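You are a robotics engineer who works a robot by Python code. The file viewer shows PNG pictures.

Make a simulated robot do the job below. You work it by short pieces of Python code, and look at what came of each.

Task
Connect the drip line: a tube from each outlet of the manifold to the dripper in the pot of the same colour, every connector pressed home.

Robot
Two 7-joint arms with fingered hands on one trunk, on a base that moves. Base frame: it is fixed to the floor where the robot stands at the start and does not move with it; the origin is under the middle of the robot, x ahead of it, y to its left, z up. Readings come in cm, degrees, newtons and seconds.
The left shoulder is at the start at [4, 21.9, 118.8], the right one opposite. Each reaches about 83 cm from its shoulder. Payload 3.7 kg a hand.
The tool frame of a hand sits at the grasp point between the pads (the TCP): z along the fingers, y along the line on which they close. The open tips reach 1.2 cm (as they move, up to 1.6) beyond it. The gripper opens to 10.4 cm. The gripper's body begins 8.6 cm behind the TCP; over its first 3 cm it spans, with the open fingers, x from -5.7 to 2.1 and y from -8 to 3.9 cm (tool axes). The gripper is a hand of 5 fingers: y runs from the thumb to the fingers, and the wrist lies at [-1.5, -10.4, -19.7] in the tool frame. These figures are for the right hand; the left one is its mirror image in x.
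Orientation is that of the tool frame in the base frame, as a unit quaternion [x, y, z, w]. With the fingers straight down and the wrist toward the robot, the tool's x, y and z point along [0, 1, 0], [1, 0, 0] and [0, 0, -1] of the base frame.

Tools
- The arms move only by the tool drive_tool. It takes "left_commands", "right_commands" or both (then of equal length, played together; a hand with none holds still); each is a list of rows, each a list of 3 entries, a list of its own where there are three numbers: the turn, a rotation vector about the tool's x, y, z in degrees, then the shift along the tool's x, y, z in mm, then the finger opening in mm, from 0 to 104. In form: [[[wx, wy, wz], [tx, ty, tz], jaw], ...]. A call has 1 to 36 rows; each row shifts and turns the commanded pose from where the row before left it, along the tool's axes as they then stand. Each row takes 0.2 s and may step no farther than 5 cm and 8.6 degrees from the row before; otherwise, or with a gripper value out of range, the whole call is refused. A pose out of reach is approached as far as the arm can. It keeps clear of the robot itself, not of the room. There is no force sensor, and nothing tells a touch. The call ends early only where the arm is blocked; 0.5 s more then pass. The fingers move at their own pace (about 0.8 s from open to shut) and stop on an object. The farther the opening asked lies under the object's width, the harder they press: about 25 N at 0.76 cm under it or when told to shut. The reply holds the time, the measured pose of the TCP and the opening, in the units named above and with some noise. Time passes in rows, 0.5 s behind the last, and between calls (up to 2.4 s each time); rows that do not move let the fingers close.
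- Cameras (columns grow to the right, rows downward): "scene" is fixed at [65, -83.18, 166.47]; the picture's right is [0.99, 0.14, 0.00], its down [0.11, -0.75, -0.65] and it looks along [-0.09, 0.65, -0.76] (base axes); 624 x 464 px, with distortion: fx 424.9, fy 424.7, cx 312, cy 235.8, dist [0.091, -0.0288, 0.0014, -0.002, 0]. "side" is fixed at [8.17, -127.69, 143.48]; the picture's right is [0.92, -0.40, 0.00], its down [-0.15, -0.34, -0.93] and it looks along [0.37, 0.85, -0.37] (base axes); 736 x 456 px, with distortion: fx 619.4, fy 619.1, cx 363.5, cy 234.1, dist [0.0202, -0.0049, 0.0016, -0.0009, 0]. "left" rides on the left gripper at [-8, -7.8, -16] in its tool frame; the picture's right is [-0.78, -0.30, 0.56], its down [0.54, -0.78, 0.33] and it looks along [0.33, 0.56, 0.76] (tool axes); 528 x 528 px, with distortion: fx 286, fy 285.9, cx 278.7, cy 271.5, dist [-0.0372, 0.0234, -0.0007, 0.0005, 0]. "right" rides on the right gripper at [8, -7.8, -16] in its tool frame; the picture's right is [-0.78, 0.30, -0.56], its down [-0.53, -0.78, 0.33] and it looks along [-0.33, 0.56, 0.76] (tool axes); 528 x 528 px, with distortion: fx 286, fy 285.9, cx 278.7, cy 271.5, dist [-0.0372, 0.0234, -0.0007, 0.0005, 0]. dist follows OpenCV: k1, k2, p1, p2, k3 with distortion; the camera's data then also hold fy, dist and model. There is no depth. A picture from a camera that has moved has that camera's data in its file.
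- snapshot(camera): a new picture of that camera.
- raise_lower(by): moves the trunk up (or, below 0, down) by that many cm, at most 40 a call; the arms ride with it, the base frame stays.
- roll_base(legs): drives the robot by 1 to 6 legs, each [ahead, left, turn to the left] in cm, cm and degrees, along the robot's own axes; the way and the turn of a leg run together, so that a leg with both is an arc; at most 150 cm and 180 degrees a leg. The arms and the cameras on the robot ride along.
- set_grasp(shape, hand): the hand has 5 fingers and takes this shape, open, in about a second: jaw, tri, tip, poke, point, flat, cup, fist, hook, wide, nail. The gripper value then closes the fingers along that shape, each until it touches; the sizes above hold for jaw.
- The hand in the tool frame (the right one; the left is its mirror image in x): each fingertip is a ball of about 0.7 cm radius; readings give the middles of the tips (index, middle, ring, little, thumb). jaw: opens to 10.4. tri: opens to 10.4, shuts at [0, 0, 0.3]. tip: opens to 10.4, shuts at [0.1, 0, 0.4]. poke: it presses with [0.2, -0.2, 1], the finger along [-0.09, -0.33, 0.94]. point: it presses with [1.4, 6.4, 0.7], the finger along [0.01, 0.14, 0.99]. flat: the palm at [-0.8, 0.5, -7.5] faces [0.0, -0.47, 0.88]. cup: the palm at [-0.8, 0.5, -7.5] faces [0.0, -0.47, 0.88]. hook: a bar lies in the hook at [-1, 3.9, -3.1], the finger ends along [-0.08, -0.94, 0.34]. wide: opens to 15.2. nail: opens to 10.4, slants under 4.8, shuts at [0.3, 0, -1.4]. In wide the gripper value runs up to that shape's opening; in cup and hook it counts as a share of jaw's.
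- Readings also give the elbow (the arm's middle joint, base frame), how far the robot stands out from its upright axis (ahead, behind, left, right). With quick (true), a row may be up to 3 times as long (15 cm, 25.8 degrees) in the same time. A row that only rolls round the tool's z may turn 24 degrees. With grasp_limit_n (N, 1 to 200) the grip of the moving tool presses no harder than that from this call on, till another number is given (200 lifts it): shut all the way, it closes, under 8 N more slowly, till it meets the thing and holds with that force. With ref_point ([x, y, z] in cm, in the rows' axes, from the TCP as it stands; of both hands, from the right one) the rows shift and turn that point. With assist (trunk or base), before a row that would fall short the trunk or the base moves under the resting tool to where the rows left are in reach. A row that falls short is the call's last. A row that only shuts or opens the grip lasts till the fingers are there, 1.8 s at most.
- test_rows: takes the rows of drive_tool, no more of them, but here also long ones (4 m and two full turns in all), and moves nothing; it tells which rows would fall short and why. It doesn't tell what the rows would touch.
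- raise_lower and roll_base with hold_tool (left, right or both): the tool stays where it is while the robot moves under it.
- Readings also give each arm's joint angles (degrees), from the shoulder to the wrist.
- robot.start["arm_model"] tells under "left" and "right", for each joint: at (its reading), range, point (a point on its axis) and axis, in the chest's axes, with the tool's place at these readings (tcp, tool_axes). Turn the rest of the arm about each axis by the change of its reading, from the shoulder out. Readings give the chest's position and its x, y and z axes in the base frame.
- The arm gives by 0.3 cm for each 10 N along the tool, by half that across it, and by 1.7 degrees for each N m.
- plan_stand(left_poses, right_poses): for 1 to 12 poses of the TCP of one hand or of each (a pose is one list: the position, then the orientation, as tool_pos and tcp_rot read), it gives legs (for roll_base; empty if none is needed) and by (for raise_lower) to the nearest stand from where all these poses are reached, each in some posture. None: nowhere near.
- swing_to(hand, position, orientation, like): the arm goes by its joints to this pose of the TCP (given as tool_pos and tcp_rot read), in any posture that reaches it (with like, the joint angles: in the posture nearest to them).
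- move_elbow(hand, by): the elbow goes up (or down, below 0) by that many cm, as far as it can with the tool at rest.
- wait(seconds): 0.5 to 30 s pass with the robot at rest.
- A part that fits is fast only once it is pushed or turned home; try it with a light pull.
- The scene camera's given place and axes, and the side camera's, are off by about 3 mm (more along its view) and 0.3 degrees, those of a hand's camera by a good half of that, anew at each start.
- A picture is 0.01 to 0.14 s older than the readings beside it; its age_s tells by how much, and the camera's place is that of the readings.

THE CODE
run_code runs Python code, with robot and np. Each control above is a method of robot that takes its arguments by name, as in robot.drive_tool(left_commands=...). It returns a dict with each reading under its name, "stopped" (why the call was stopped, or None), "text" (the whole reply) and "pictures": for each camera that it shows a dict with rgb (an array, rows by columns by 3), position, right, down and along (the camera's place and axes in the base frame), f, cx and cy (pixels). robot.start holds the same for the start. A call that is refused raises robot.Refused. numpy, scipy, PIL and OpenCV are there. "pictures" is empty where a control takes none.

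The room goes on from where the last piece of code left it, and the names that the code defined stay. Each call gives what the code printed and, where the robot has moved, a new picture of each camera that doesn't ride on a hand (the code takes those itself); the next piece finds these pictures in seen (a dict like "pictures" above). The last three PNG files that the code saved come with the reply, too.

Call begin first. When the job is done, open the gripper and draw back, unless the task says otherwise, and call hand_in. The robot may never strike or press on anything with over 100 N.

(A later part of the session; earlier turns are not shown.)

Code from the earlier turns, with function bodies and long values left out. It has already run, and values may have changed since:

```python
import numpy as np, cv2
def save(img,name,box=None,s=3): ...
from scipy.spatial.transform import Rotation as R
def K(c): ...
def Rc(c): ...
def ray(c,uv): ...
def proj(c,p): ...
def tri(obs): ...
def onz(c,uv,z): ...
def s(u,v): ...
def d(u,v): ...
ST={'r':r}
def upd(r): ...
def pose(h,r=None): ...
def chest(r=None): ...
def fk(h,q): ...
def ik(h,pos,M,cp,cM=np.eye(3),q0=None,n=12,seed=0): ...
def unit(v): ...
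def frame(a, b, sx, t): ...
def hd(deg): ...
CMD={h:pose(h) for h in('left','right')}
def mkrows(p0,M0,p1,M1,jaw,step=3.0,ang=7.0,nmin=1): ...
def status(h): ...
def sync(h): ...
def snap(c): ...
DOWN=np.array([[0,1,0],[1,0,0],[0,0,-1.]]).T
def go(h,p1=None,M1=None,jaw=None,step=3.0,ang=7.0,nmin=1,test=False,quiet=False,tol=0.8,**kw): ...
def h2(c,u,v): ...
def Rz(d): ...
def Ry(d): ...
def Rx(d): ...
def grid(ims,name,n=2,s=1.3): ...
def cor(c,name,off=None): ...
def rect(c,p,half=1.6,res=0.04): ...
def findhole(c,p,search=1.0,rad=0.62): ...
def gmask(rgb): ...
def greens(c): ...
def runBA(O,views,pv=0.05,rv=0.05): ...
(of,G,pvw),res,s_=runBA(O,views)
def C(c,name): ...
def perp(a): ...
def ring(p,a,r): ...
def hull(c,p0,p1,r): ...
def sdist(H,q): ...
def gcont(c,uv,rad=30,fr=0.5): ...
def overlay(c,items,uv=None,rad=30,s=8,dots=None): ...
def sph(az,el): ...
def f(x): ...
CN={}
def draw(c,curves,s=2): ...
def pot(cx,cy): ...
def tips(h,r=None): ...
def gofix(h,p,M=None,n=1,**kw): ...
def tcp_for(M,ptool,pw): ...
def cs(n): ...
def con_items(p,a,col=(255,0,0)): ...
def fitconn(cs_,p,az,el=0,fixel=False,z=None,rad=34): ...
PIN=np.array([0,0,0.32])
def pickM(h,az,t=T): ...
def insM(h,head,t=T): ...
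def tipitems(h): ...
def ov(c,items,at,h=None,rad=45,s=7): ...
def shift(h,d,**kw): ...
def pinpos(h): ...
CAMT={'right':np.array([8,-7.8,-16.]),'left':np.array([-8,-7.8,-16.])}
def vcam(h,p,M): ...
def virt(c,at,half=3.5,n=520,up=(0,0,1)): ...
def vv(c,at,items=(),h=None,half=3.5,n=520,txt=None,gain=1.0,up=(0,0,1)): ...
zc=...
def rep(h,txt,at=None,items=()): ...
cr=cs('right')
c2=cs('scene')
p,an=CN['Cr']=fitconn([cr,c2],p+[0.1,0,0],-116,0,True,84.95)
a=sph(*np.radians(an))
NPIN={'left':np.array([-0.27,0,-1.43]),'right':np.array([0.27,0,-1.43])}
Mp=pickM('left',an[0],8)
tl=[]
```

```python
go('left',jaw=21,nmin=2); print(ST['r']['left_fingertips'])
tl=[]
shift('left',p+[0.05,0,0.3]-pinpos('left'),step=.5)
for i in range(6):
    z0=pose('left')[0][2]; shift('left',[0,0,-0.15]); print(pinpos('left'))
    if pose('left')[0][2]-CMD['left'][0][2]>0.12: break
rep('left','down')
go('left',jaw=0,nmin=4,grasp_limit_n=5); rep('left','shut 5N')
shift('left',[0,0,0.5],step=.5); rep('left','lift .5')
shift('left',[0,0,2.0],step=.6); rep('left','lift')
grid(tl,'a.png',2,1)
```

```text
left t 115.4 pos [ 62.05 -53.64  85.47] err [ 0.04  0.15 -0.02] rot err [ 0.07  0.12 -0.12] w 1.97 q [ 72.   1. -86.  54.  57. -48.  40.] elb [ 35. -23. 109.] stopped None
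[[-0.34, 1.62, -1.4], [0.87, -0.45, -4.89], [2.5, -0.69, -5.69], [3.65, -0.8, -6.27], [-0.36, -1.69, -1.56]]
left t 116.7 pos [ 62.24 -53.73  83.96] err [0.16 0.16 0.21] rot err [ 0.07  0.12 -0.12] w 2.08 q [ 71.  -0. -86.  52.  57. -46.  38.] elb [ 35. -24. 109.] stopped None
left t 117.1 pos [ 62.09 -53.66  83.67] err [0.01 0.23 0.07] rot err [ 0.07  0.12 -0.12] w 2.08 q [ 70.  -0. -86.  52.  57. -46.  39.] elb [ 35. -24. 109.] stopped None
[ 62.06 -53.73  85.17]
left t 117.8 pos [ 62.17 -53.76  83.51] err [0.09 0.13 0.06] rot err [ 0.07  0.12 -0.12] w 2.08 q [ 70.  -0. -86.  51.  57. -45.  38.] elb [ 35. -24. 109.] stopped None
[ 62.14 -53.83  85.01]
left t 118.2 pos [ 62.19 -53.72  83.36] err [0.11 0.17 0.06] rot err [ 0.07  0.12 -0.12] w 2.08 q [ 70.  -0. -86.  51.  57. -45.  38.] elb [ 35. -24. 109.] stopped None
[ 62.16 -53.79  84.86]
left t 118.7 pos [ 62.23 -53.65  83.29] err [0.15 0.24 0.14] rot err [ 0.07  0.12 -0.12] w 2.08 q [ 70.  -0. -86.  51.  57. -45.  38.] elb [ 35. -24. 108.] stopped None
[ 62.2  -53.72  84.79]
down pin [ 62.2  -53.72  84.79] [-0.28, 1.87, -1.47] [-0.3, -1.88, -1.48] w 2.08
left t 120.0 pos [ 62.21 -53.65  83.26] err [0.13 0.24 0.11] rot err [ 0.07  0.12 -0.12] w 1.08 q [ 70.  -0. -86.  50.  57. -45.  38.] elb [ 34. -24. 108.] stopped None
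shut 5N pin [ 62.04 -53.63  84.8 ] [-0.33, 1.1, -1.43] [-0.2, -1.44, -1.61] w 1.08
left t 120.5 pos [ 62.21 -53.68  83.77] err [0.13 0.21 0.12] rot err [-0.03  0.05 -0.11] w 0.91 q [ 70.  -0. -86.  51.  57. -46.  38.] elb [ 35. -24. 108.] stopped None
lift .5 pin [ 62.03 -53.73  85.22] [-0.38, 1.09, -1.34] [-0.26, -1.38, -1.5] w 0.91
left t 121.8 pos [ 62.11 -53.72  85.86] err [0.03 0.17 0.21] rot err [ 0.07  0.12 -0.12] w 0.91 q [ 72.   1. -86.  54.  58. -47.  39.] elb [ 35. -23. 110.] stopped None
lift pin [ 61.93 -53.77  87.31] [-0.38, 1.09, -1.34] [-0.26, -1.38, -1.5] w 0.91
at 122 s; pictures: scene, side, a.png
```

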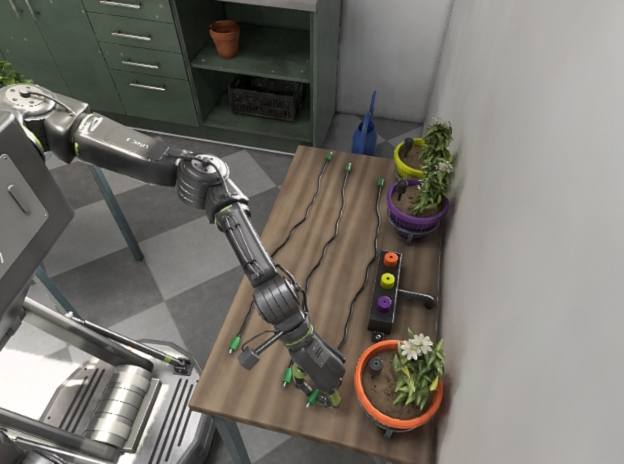

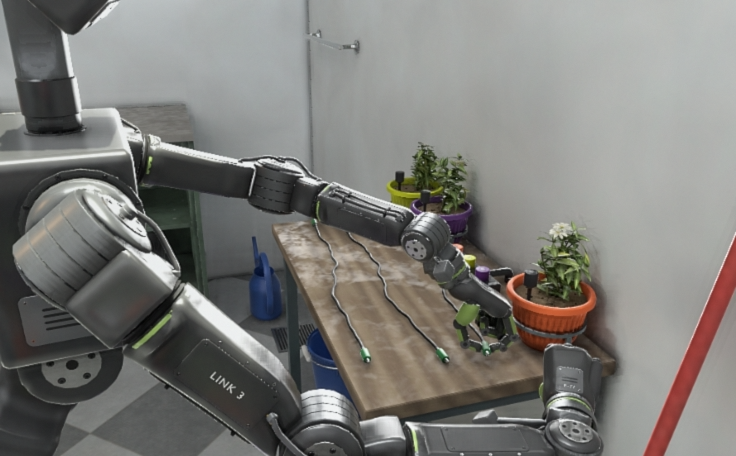

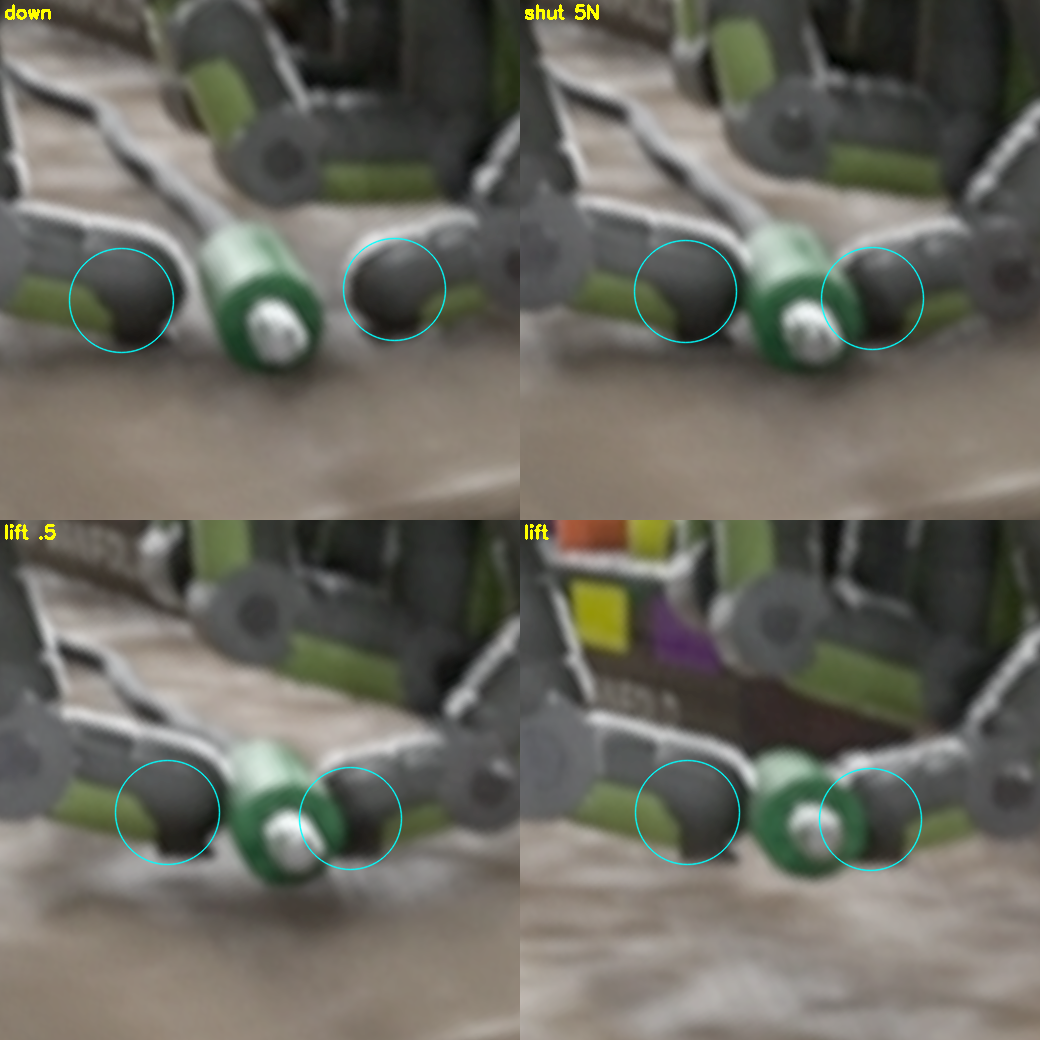

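```python
tl=[]
for F in (10,16,25):
    go('left',jaw=0,nmin=5,grasp_limit_n=F); rep('left',f'{F}N')
    if ST['r']['left_width']<0.4: break
cl=cs('left');cr=cs('right');c2=cs('scene')
def inhand(h,cams_,p0=None,a0=None):
    pp,M=pose(h); p0=pinpos(h) if p0 is None else p0
    q,an=fitconn(cams_,p0,np.degrees(np.arctan2(a0[1],a0[0])),np.degrees(np.arcsin(a0[2]))); a=sph(*np.radians(an))
    print('world',q,an,'tool',M.T@(q-pp),M.T@a); return q,a
q,a1=inhand('left',[cl,cr,c2],None,a)
tl+= [vv(c,q,con_items(q,a1),None) for c in (cl,cr,c2)]
grid(tl,'a.png',3,1)
```

```text
left t 122.8 pos [ 62.09 -53.72  85.81] err [0.01 0.17 0.16] rot err [ 0.07  0.12 -0.12] w 0.82 q [ 72.   1. -86.  54.  58. -47.  39.] elb [ 35. -23. 110.] stopped None
10N pin [ 61.92 -53.86  87.34] [-0.55, 1.05, -1.37] [-0.26, -1.25, -1.61] w 0.82
left t 123.9 pos [ 62.1  -53.72  85.82] err [0.02 0.17 0.17] rot err [ 0.07  0.12 -0.12] w 0.78 q [ 72.   1. -86.  54.  58. -47.  39.] elb [ 35. -23. 110.] stopped None
16N pin [ 61.94 -53.82  87.28] [-0.37, 1.05, -1.4] [-0.35, -1.26, -1.45] w 0.78
left t 125.0 pos [ 62.1  -53.71  85.82] err [0.02 0.18 0.17] rot err [ 0.07  0.12 -0.12] w 0.67 q [ 72.   1. -86.  54.  58. -47.  39.] elb [ 35. -23. 110.] stopped None
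25N pin [ 62.   -53.84  87.34] [-0.31, 1.08, -1.3] [-0.43, -1.17, -1.66] w 0.67
world [ 62.03 -54.16  87.39] [-115.47    1.68] tool [-0.65  0.12 -1.49] [-0.99 -0.03  0.11]
at 125 s; pictures: scene, side, a.png
```

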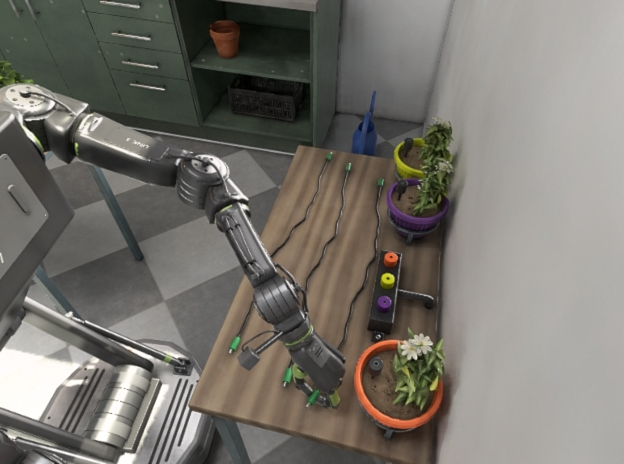

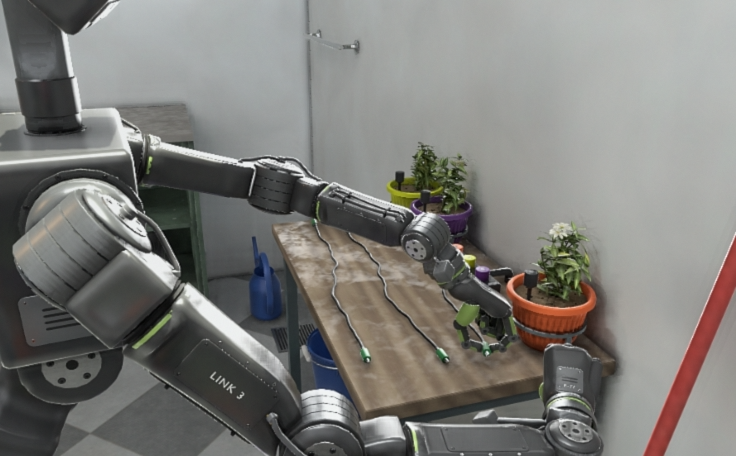

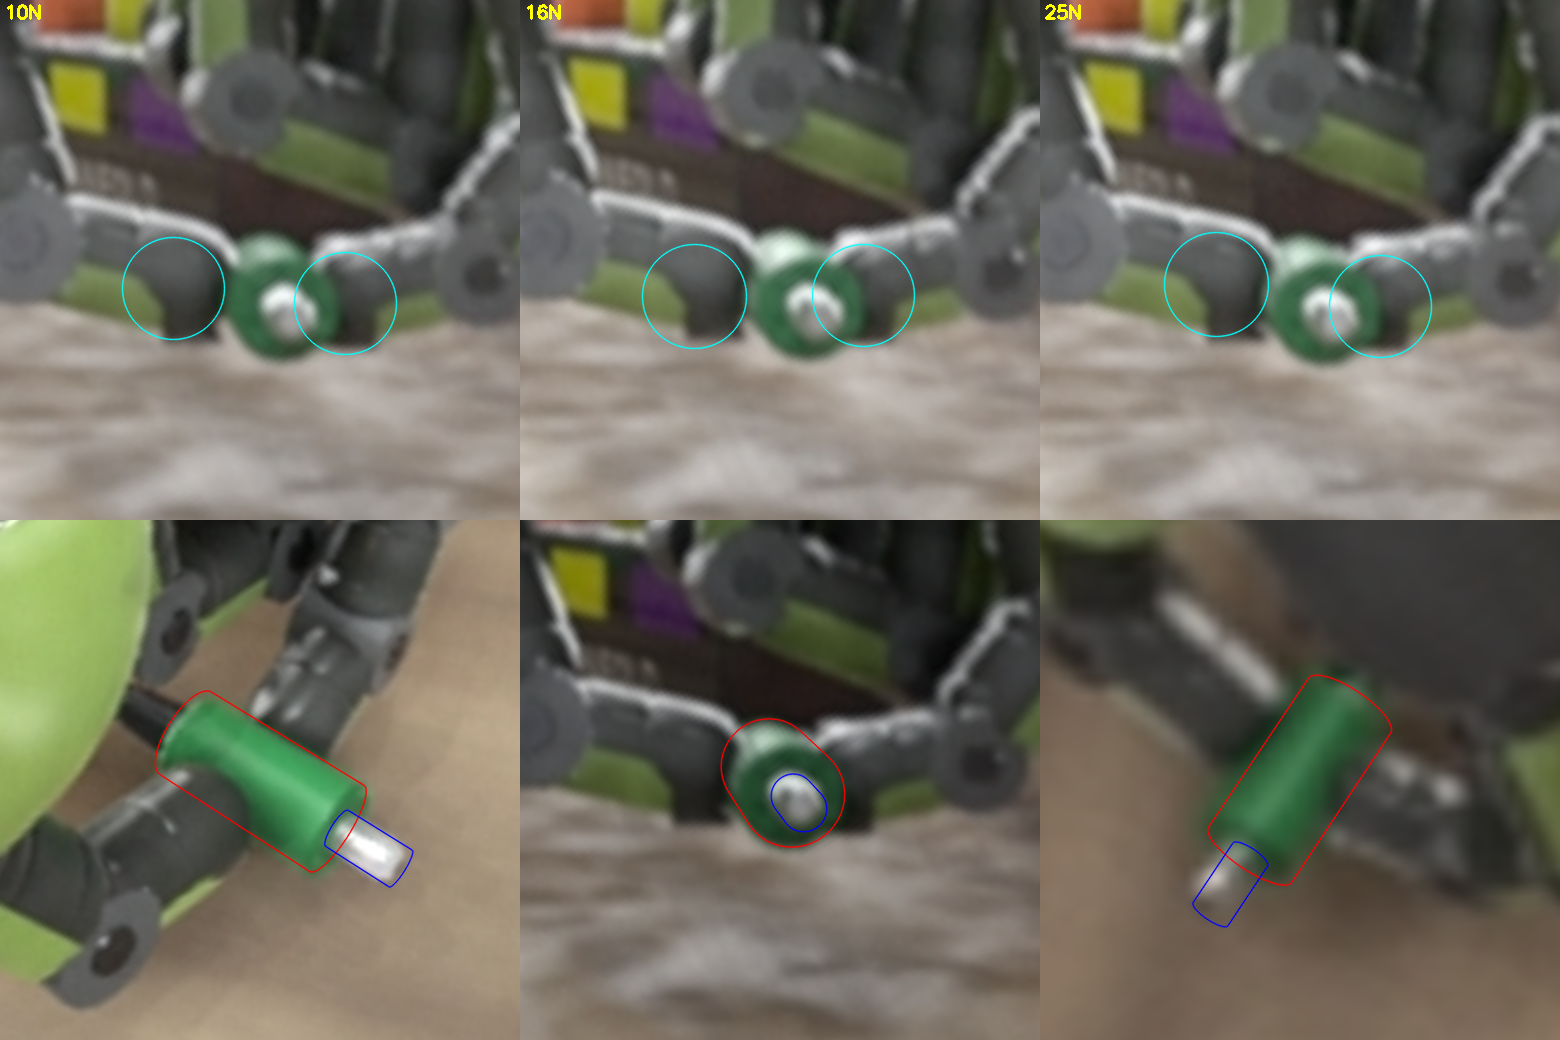

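```python
pp,M=pose('left'); IH={'left':(M.T@(q-pp),M.T@a1)}
def gocon(h,pw,M=None,**kw):
    M=CMD[h][1] if M is None else M
    return go(h,np.array(pw,float)-M@IH[h][0],M,**kw)
gocon('left',[61,-48,96],step=1.5)
Mi=insM('left',30,10)
gocon('left',[63,-40,102],Mi,test=True)
gocon('left',[63,-40,102],Mi,step=1.5,ang=5)
cl=cs('left');cr=cs('right');c2=cs('scene');c3=cs('side')
pp,M=pose('left'); q=pp+M@IH['left'][0]; a1=M@IH['left'][1]
grid([vv(c,q,con_items(q,a1),None) for c in (cl,c2,c3)],'a.png',3,1)
save(cl['rgb'],'b.png',None,2);save(cr['rgb'],'c.png',None,2)
```

```text
left t 127.2 pos [ 61.14 -47.46  94.5 ] err [0.07 0.09 0.07] rot err [ 0.07  0.12 -0.12] w 0.73 q [ 80.  15. -83.  73.  62. -57.  41.] elb [ 36. -15. 114.] stopped None
every row is in reach
left fingertips at the last pose, as now bent (base frame): [[63.6, -40.5, 102.3], [59.3, -41.6, 104.3], [58.9, -41.6, 106.0], [58.6, -41.6, 107.3], [62.3, -38.7, 102.4]]
left t 131.4 pos [ 64.34 -38.95 102.49] err [0.03 0.16 0.11] rot err [-0.17  0.28  0.03] w 0.65 q [  94.   18. -116.   99.   -0.  -71.   30.] elb [ 36. -14. 121.] stopped None
at 132 s; pictures: scene, side, a.png, b.png, c.png
```

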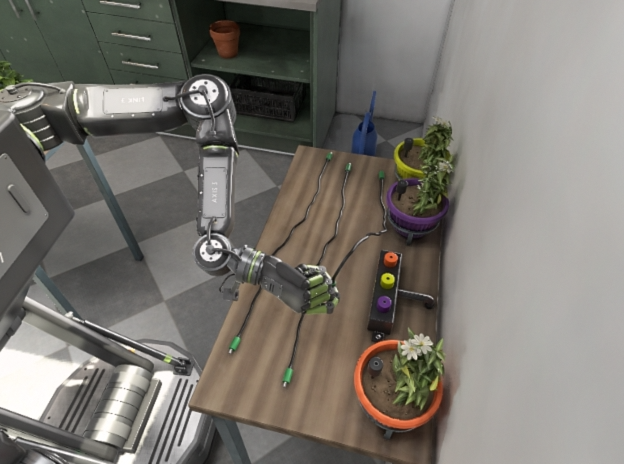

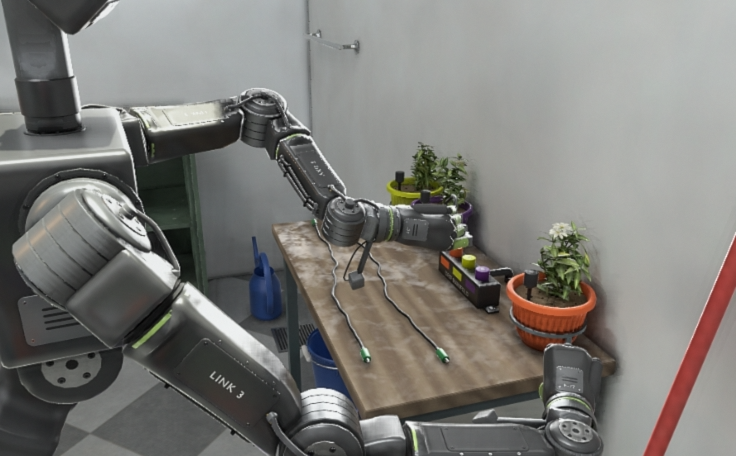

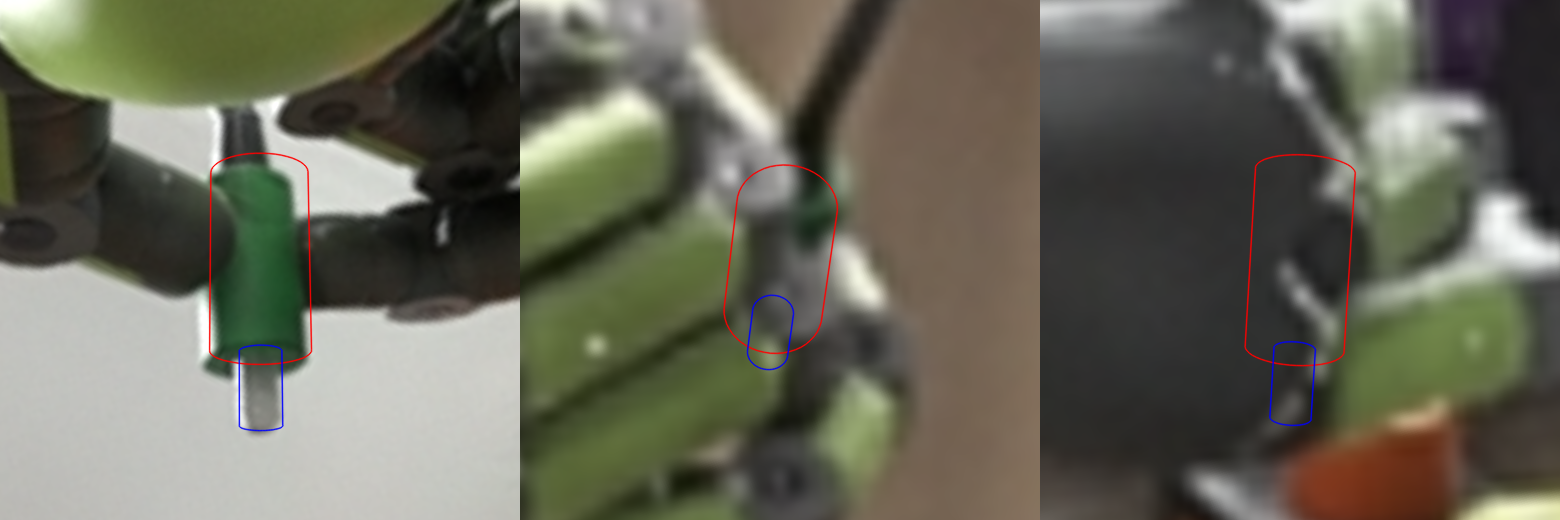

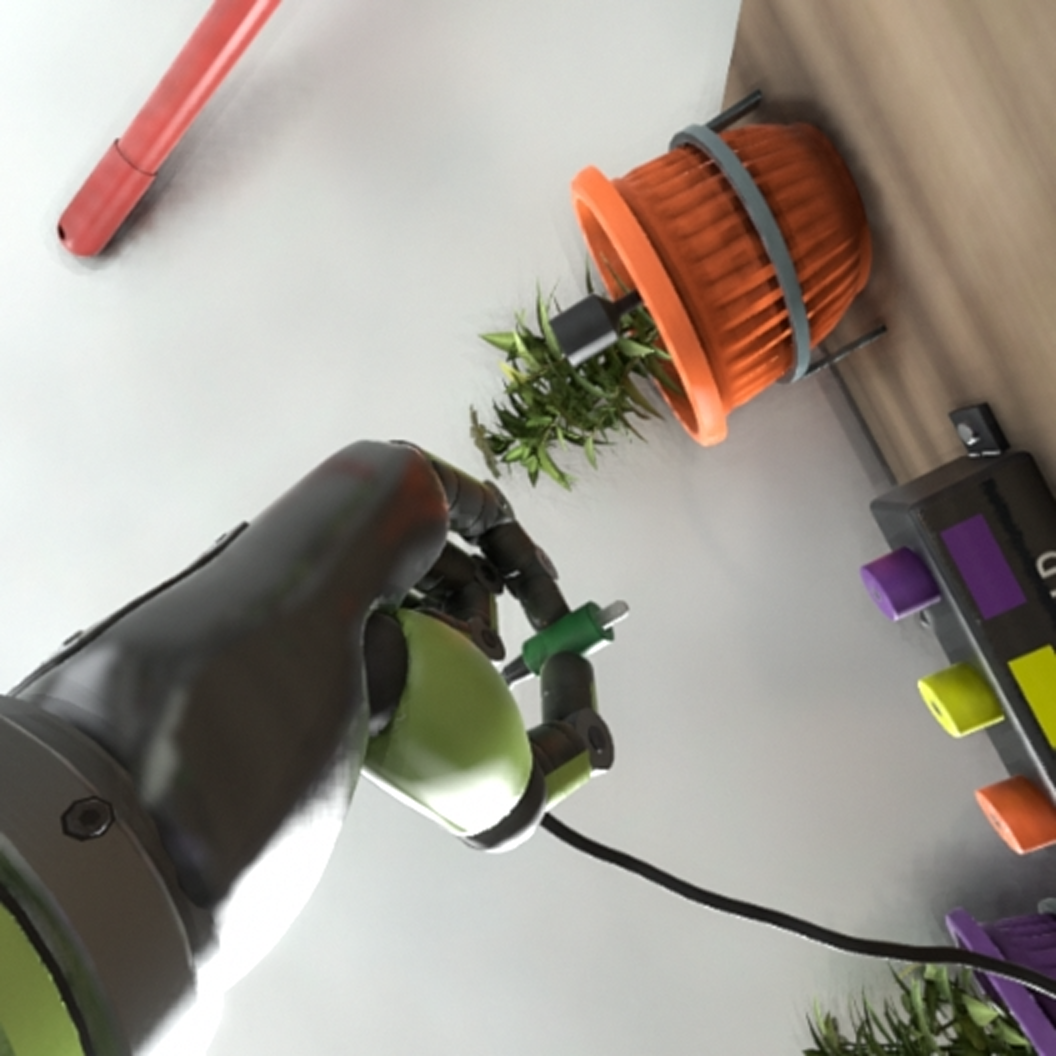

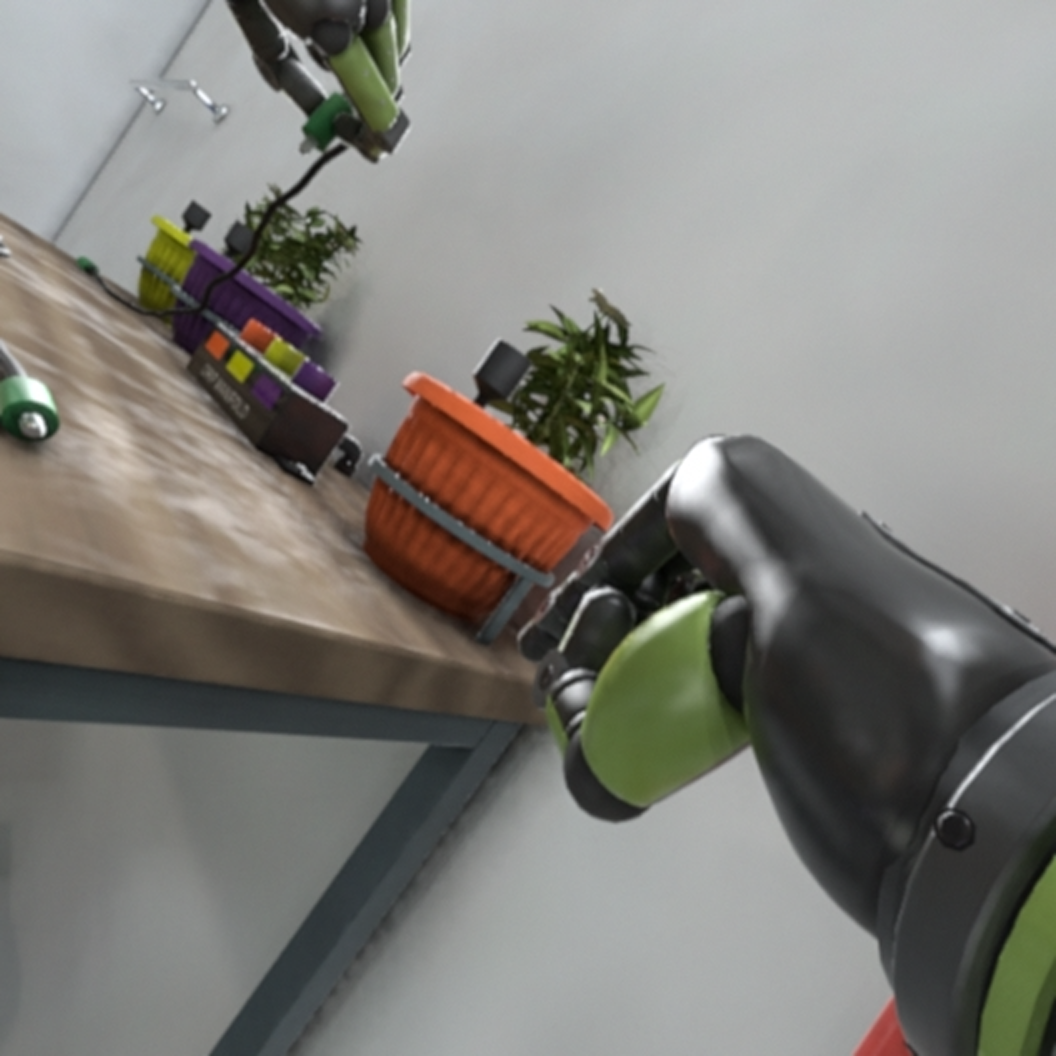

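```python
q2,a2=inhand('left',[cl,cr],q,a1)
cpos=cl['position']; print('cam',cpos)
mk=[(cpos-[0,0,.01],cpos+[0,0,.01],.1,(255,0,0)),(cpos-[0,0,2.01],cpos-[0,0,2],.5,(255,255,0)),(cpos-[0,0,3.01],cpos-[0,0,3],.5,(0,255,0))]
grid([vv(c,q2,con_items(q2,a2),None) for c in (cl,cr)]+[vv(cr,q2,(),None,gain=1.5),vv(c3,cpos,mk,half=7),vv(c2,cpos,mk,half=7)],'a.png',3,1)
```

```text
world [ 62.95 -39.81 102.14] [-177.73  -86.72] tool [-0.63  0.05 -1.54] [-0.99 -0.03  0.13]
cam [ 45.83 -41.08  97.38]
at 132 s; pictures: a.png
```

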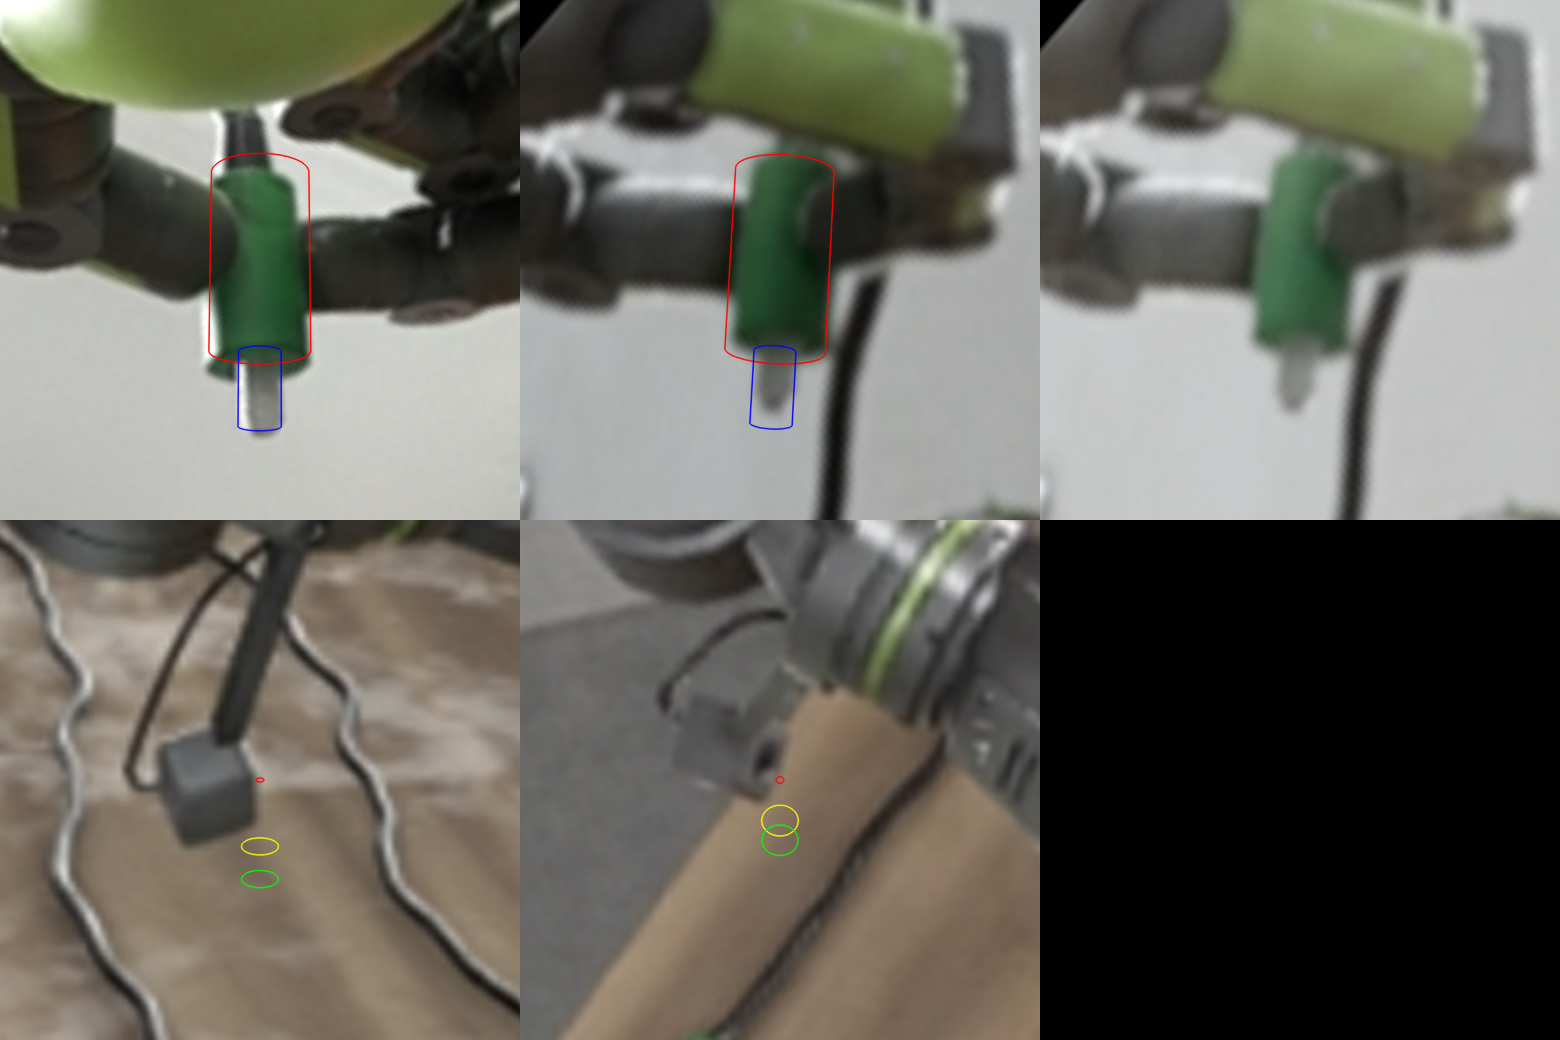

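```python
Mo=Rz(30)@Ry(-60)@DOWN; po=np.array([53,-64,92.3])-Mo@CAMT['right']
print(po,proj(vcam('right',po,Mo),G['m_ye']),proj(vcam('right',po,Mo),G['m_pu']))
if go('right',po,Mo,test=True): gofix('right',po,Mo)
Mi=insM('left',12,8)
if gocon('left',G['m_ye']+[-1,-1,7],Mi,test=True): gocon('left',G['m_ye']+[-1,-1,7],Mi,step=1.2,ang=4)
cl=cs('left');cr=cs('right');c2=cs('scene');c3=cs('side')
pp,M=pose('left'); q=pp+M@IH['left'][0]; a1=M@IH['left'][1]
grid([vv(c,q-[0,0,2],con_items(q,a1),None,half=6) for c in (cl,cr,c2)],'a.png',3,1)
save(cr['rgb'],'c.png',None,2)
```

```text
[ 72.38 -62.05  91.05] [-13.76 131.66] [ 23.02 155.77]
every row is in reach
right fingertips at the last pose, as now bent (base frame): [[72.6, -61.7, 90.9], [69.2, -65.0, 93.0], [69.3, -66.8, 93.1], [69.4, -68.2, 93.3], [69.0, -63.4, 92.7]]
right t 133.5 pos [ 72.56 -61.88  91.1 ] err [0.18 0.17 0.05] rot err [ 0.22 -0.13  0.01] w 0.02 q [  36.    4.   13.   52.   98.  -44. -101.] elb [ 25. -68.  95.] stopped None
every row is in reach
left fingertips at the last pose, as now bent (base frame): [[74.0, -30.0, 98.5], [69.5, -29.7, 100.3], [69.0, -29.6, 102.1], [68.7, -29.6, 103.3], [73.4, -27.9, 98.5]]
left t 136.6 pos [ 75.18 -28.57  98.73] err [0.03 0.33 0.07] rot err [-0.1   0.22 -0.36] w 0.72 q [  85.   32. -113.   73.  -46.  -24.   59.] elb [ 33.  -6. 116.] stopped None
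at 137 s; pictures: scene, side, a.png, c.png
```

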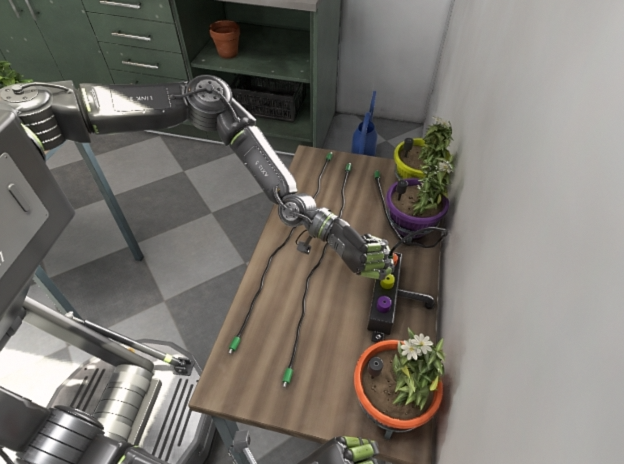

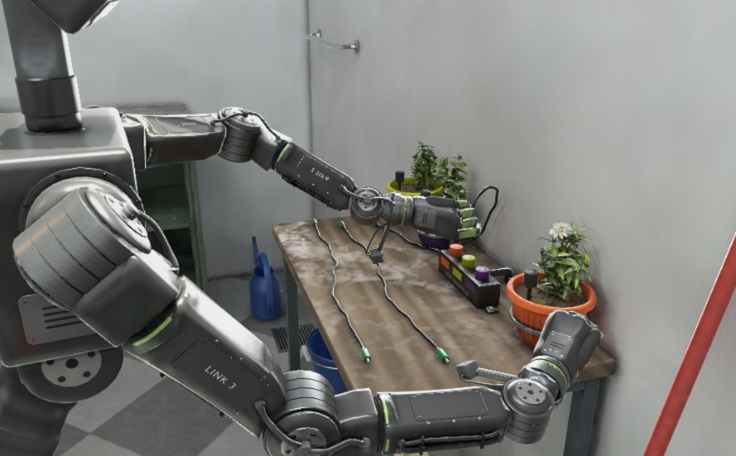

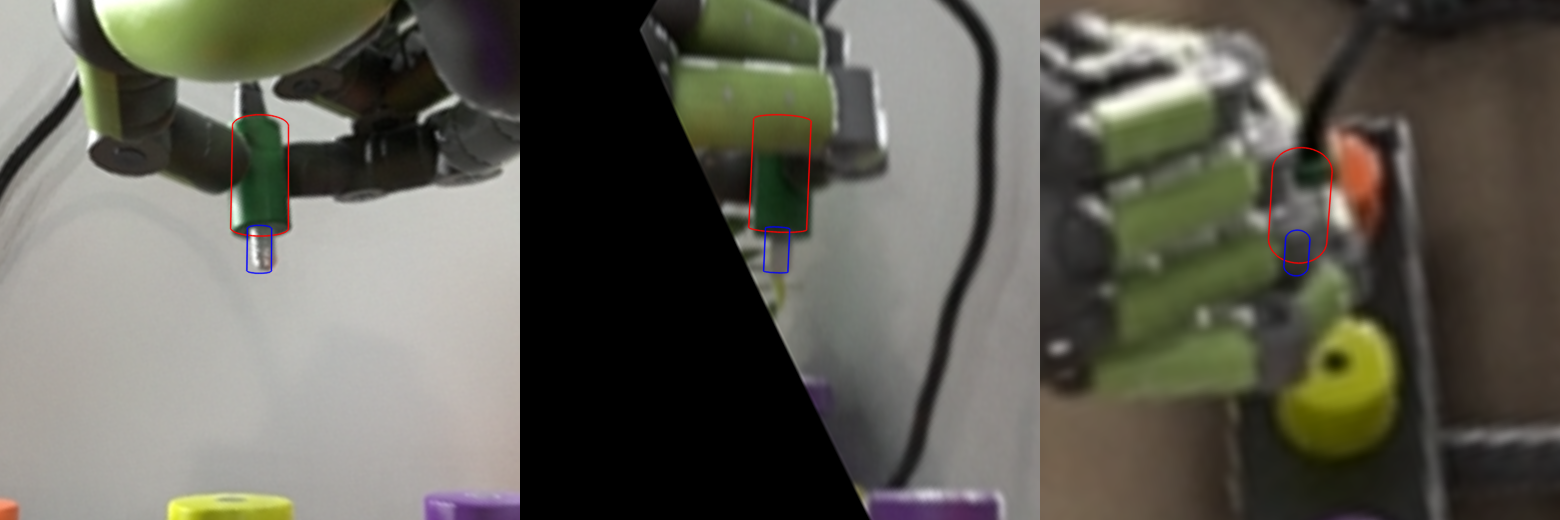

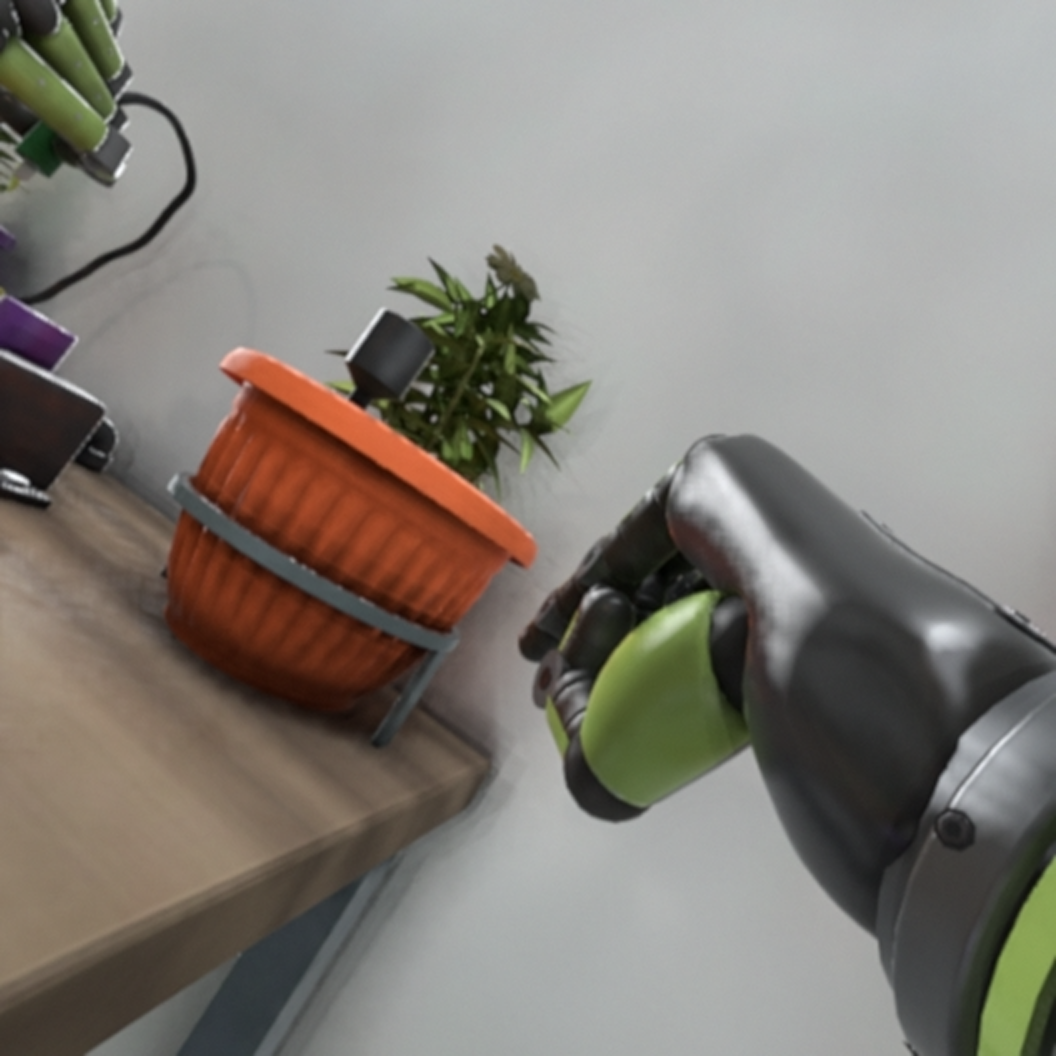

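```python
Mo=Rz(38)@Ry(-57)@DOWN; po=np.array([52,-67.5,92.3])-Mo@CAMT['right']
print(po,proj(vcam('right',po,Mo),G['m_ye']),proj(vcam('right',po,Mo),G['m_pu']))
if go('right',po,Mo,test=True): go('right',po,Mo)
def held(h):
    pp,M=pose(h); return pp+M@IH[h][0],M@IH[h][1]
def barb(h):
    q,a=held(h); return q+a*2.25
def sock_items(k):
    p=G[k]; r_=1.45 if k[0]=='m' else 1.1
    return [(p-[0,0,1.9],p,r_,(255,255,255)),(p-[0,0,.01],p,.3,(0,255,255))]
def look(h,k,half=2.6,others=None,n=640,model=True,name='a.png'):
    o='right' if h=='left' else 'left'
    global LC
    LC=[cs(h)]+[cs(x) for x in (others or [o])]
    q,a=held(h); at=G[k]+[0,0,1.2]
    print('barb-hole',barb(h)-G[k],'axis',a)
    ims=[vv(c,at,con_items(q,a)+sock_items(k),None,half,n,gain=1.3) for c in LC]+[vv(c,at,(),None,half,n,gain=1.3) for c in LC]
    grid(ims,name,len(LC),1)
    LC=[virt(c,at,half,n) for c in LC]
shift('left',G['m_ye']+[0,0,0.8]-barb('left'),step=.8)
look('left','m_ye')
save(cs('side')['rgb'],'b.png',(300,160,540,320),5)
```

```text
[ 70.85 -62.93  90.13] [ 57.47 152.63] [ 81.52 169.46]
every row is in reach
right fingertips at the last pose, as now bent (base frame): [[71.2, -62.6, 90.0], [68.4, -66.2, 92.3], [68.7, -68.0, 92.5], [69.0, -69.3, 92.7], [67.9, -64.7, 92.0]]
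right t 138.6 pos [ 71.06 -62.87  90.  ] err [ 0.21  0.06 -0.13] rot err [ 0.22 -0.27 -0.19] w 0.02 q [ 38.   9.  10.  47.  99. -52. -98.] elb [ 26. -71.  96.] stopped None
left t 140.8 pos [ 76.24 -28.01  94.87] err [0.   0.35 0.21] rot err [-0.09  0.23 -0.2 ] w 0.72 q [  77.   30. -107.   65.  -60.  -22.   68.] elb [ 33.  -8. 112.] stopped None
barb-hole [-0.   -0.06  0.96] axis [-0.04  0.02 -1.  ]
at 143 s; pictures: scene, side, a.png, b.png
```

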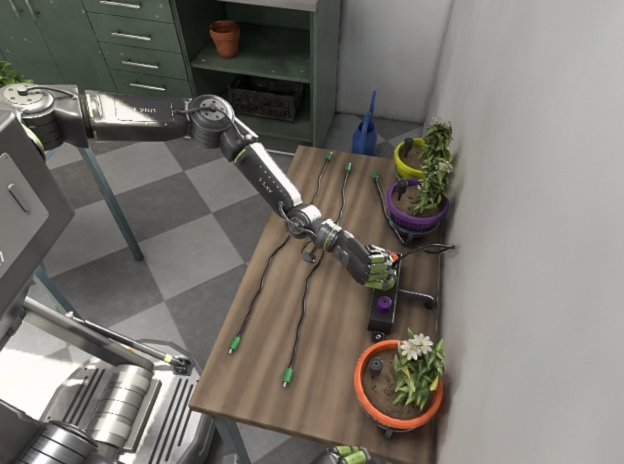

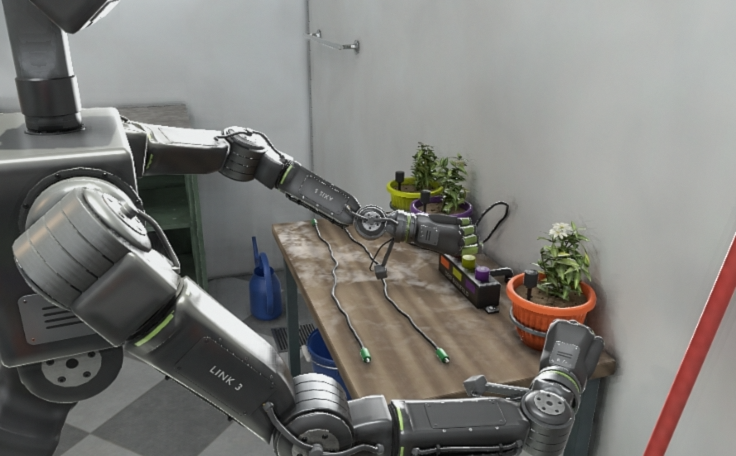

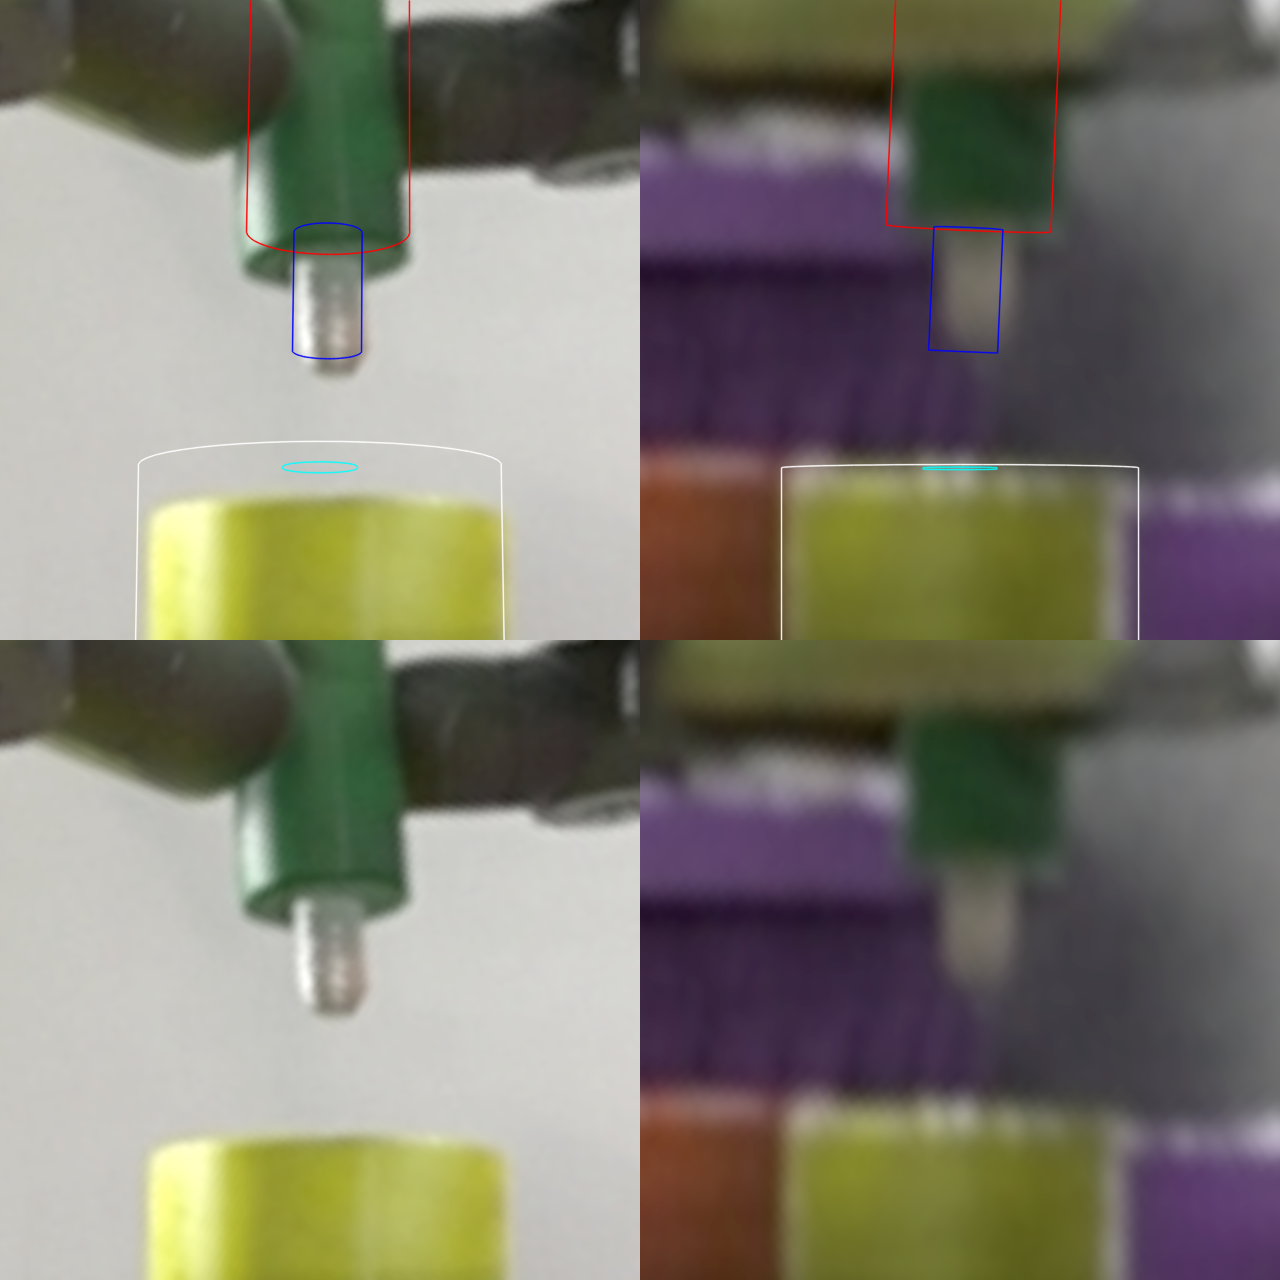

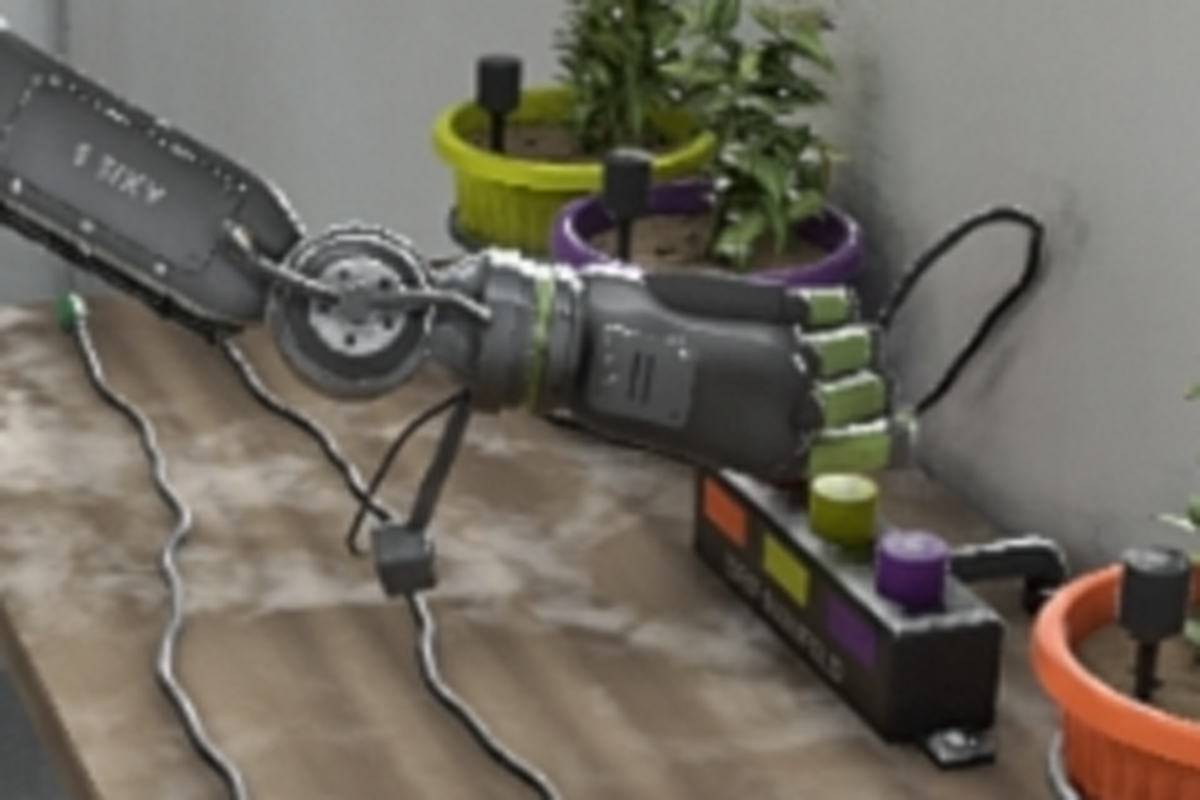

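```python
def solve2(vals):
    A=np.array([c['right'][:2] for c in LC[:len(vals)]]); return np.linalg.lstsq(A,np.array(vals,float),rcond=None)[0]
def align(h,du,tilt=(0,0),dz=0,scale=640/5.2,**kw):
    # du: barb minus socket px in each view; tilt: deg the top leans to the right in each view
    d=solve2(np.array(du)/scale); tl_=solve2(tilt); print('offset',d,'lean',tl_)
    Rw=R.from_rotvec(np.radians([tl_[1],-tl_[0],0])).as_matrix()
    p0,M0=CMD[h]; b=IH[h][0]+IH[h][1]*2.25
    pw=p0+M0@b+np.array([-d[0],-d[1],dz]); M1=Rw@M0
    return go(h,pw-M1@b,M1,step=.4,ang=1.5,**kw)
align('left',[6,26],[-3,1],dz=-0.7)
look('left','m_ye'); print('cam',cs('left')['position'])
```

```text
offset [ 0.19 -0.1 ] lean [2.56 2.45]
left t 144.9 pos [ 76.06 -28.37  94.09] err [0.13 0.01 0.05] rot err [-0.23  0.26 -0.25] w 0.71 q [  75.   29. -107.   64.  -62.  -25.   66.] elb [ 33.  -8. 112.] stopped None
barb-hole [-0.06 -0.31  0.1 ] axis [ 0.01  0.06 -1.  ]
cam [ 58.19 -24.16  87.98]
at 145 s; pictures: scene, side, a.png
```

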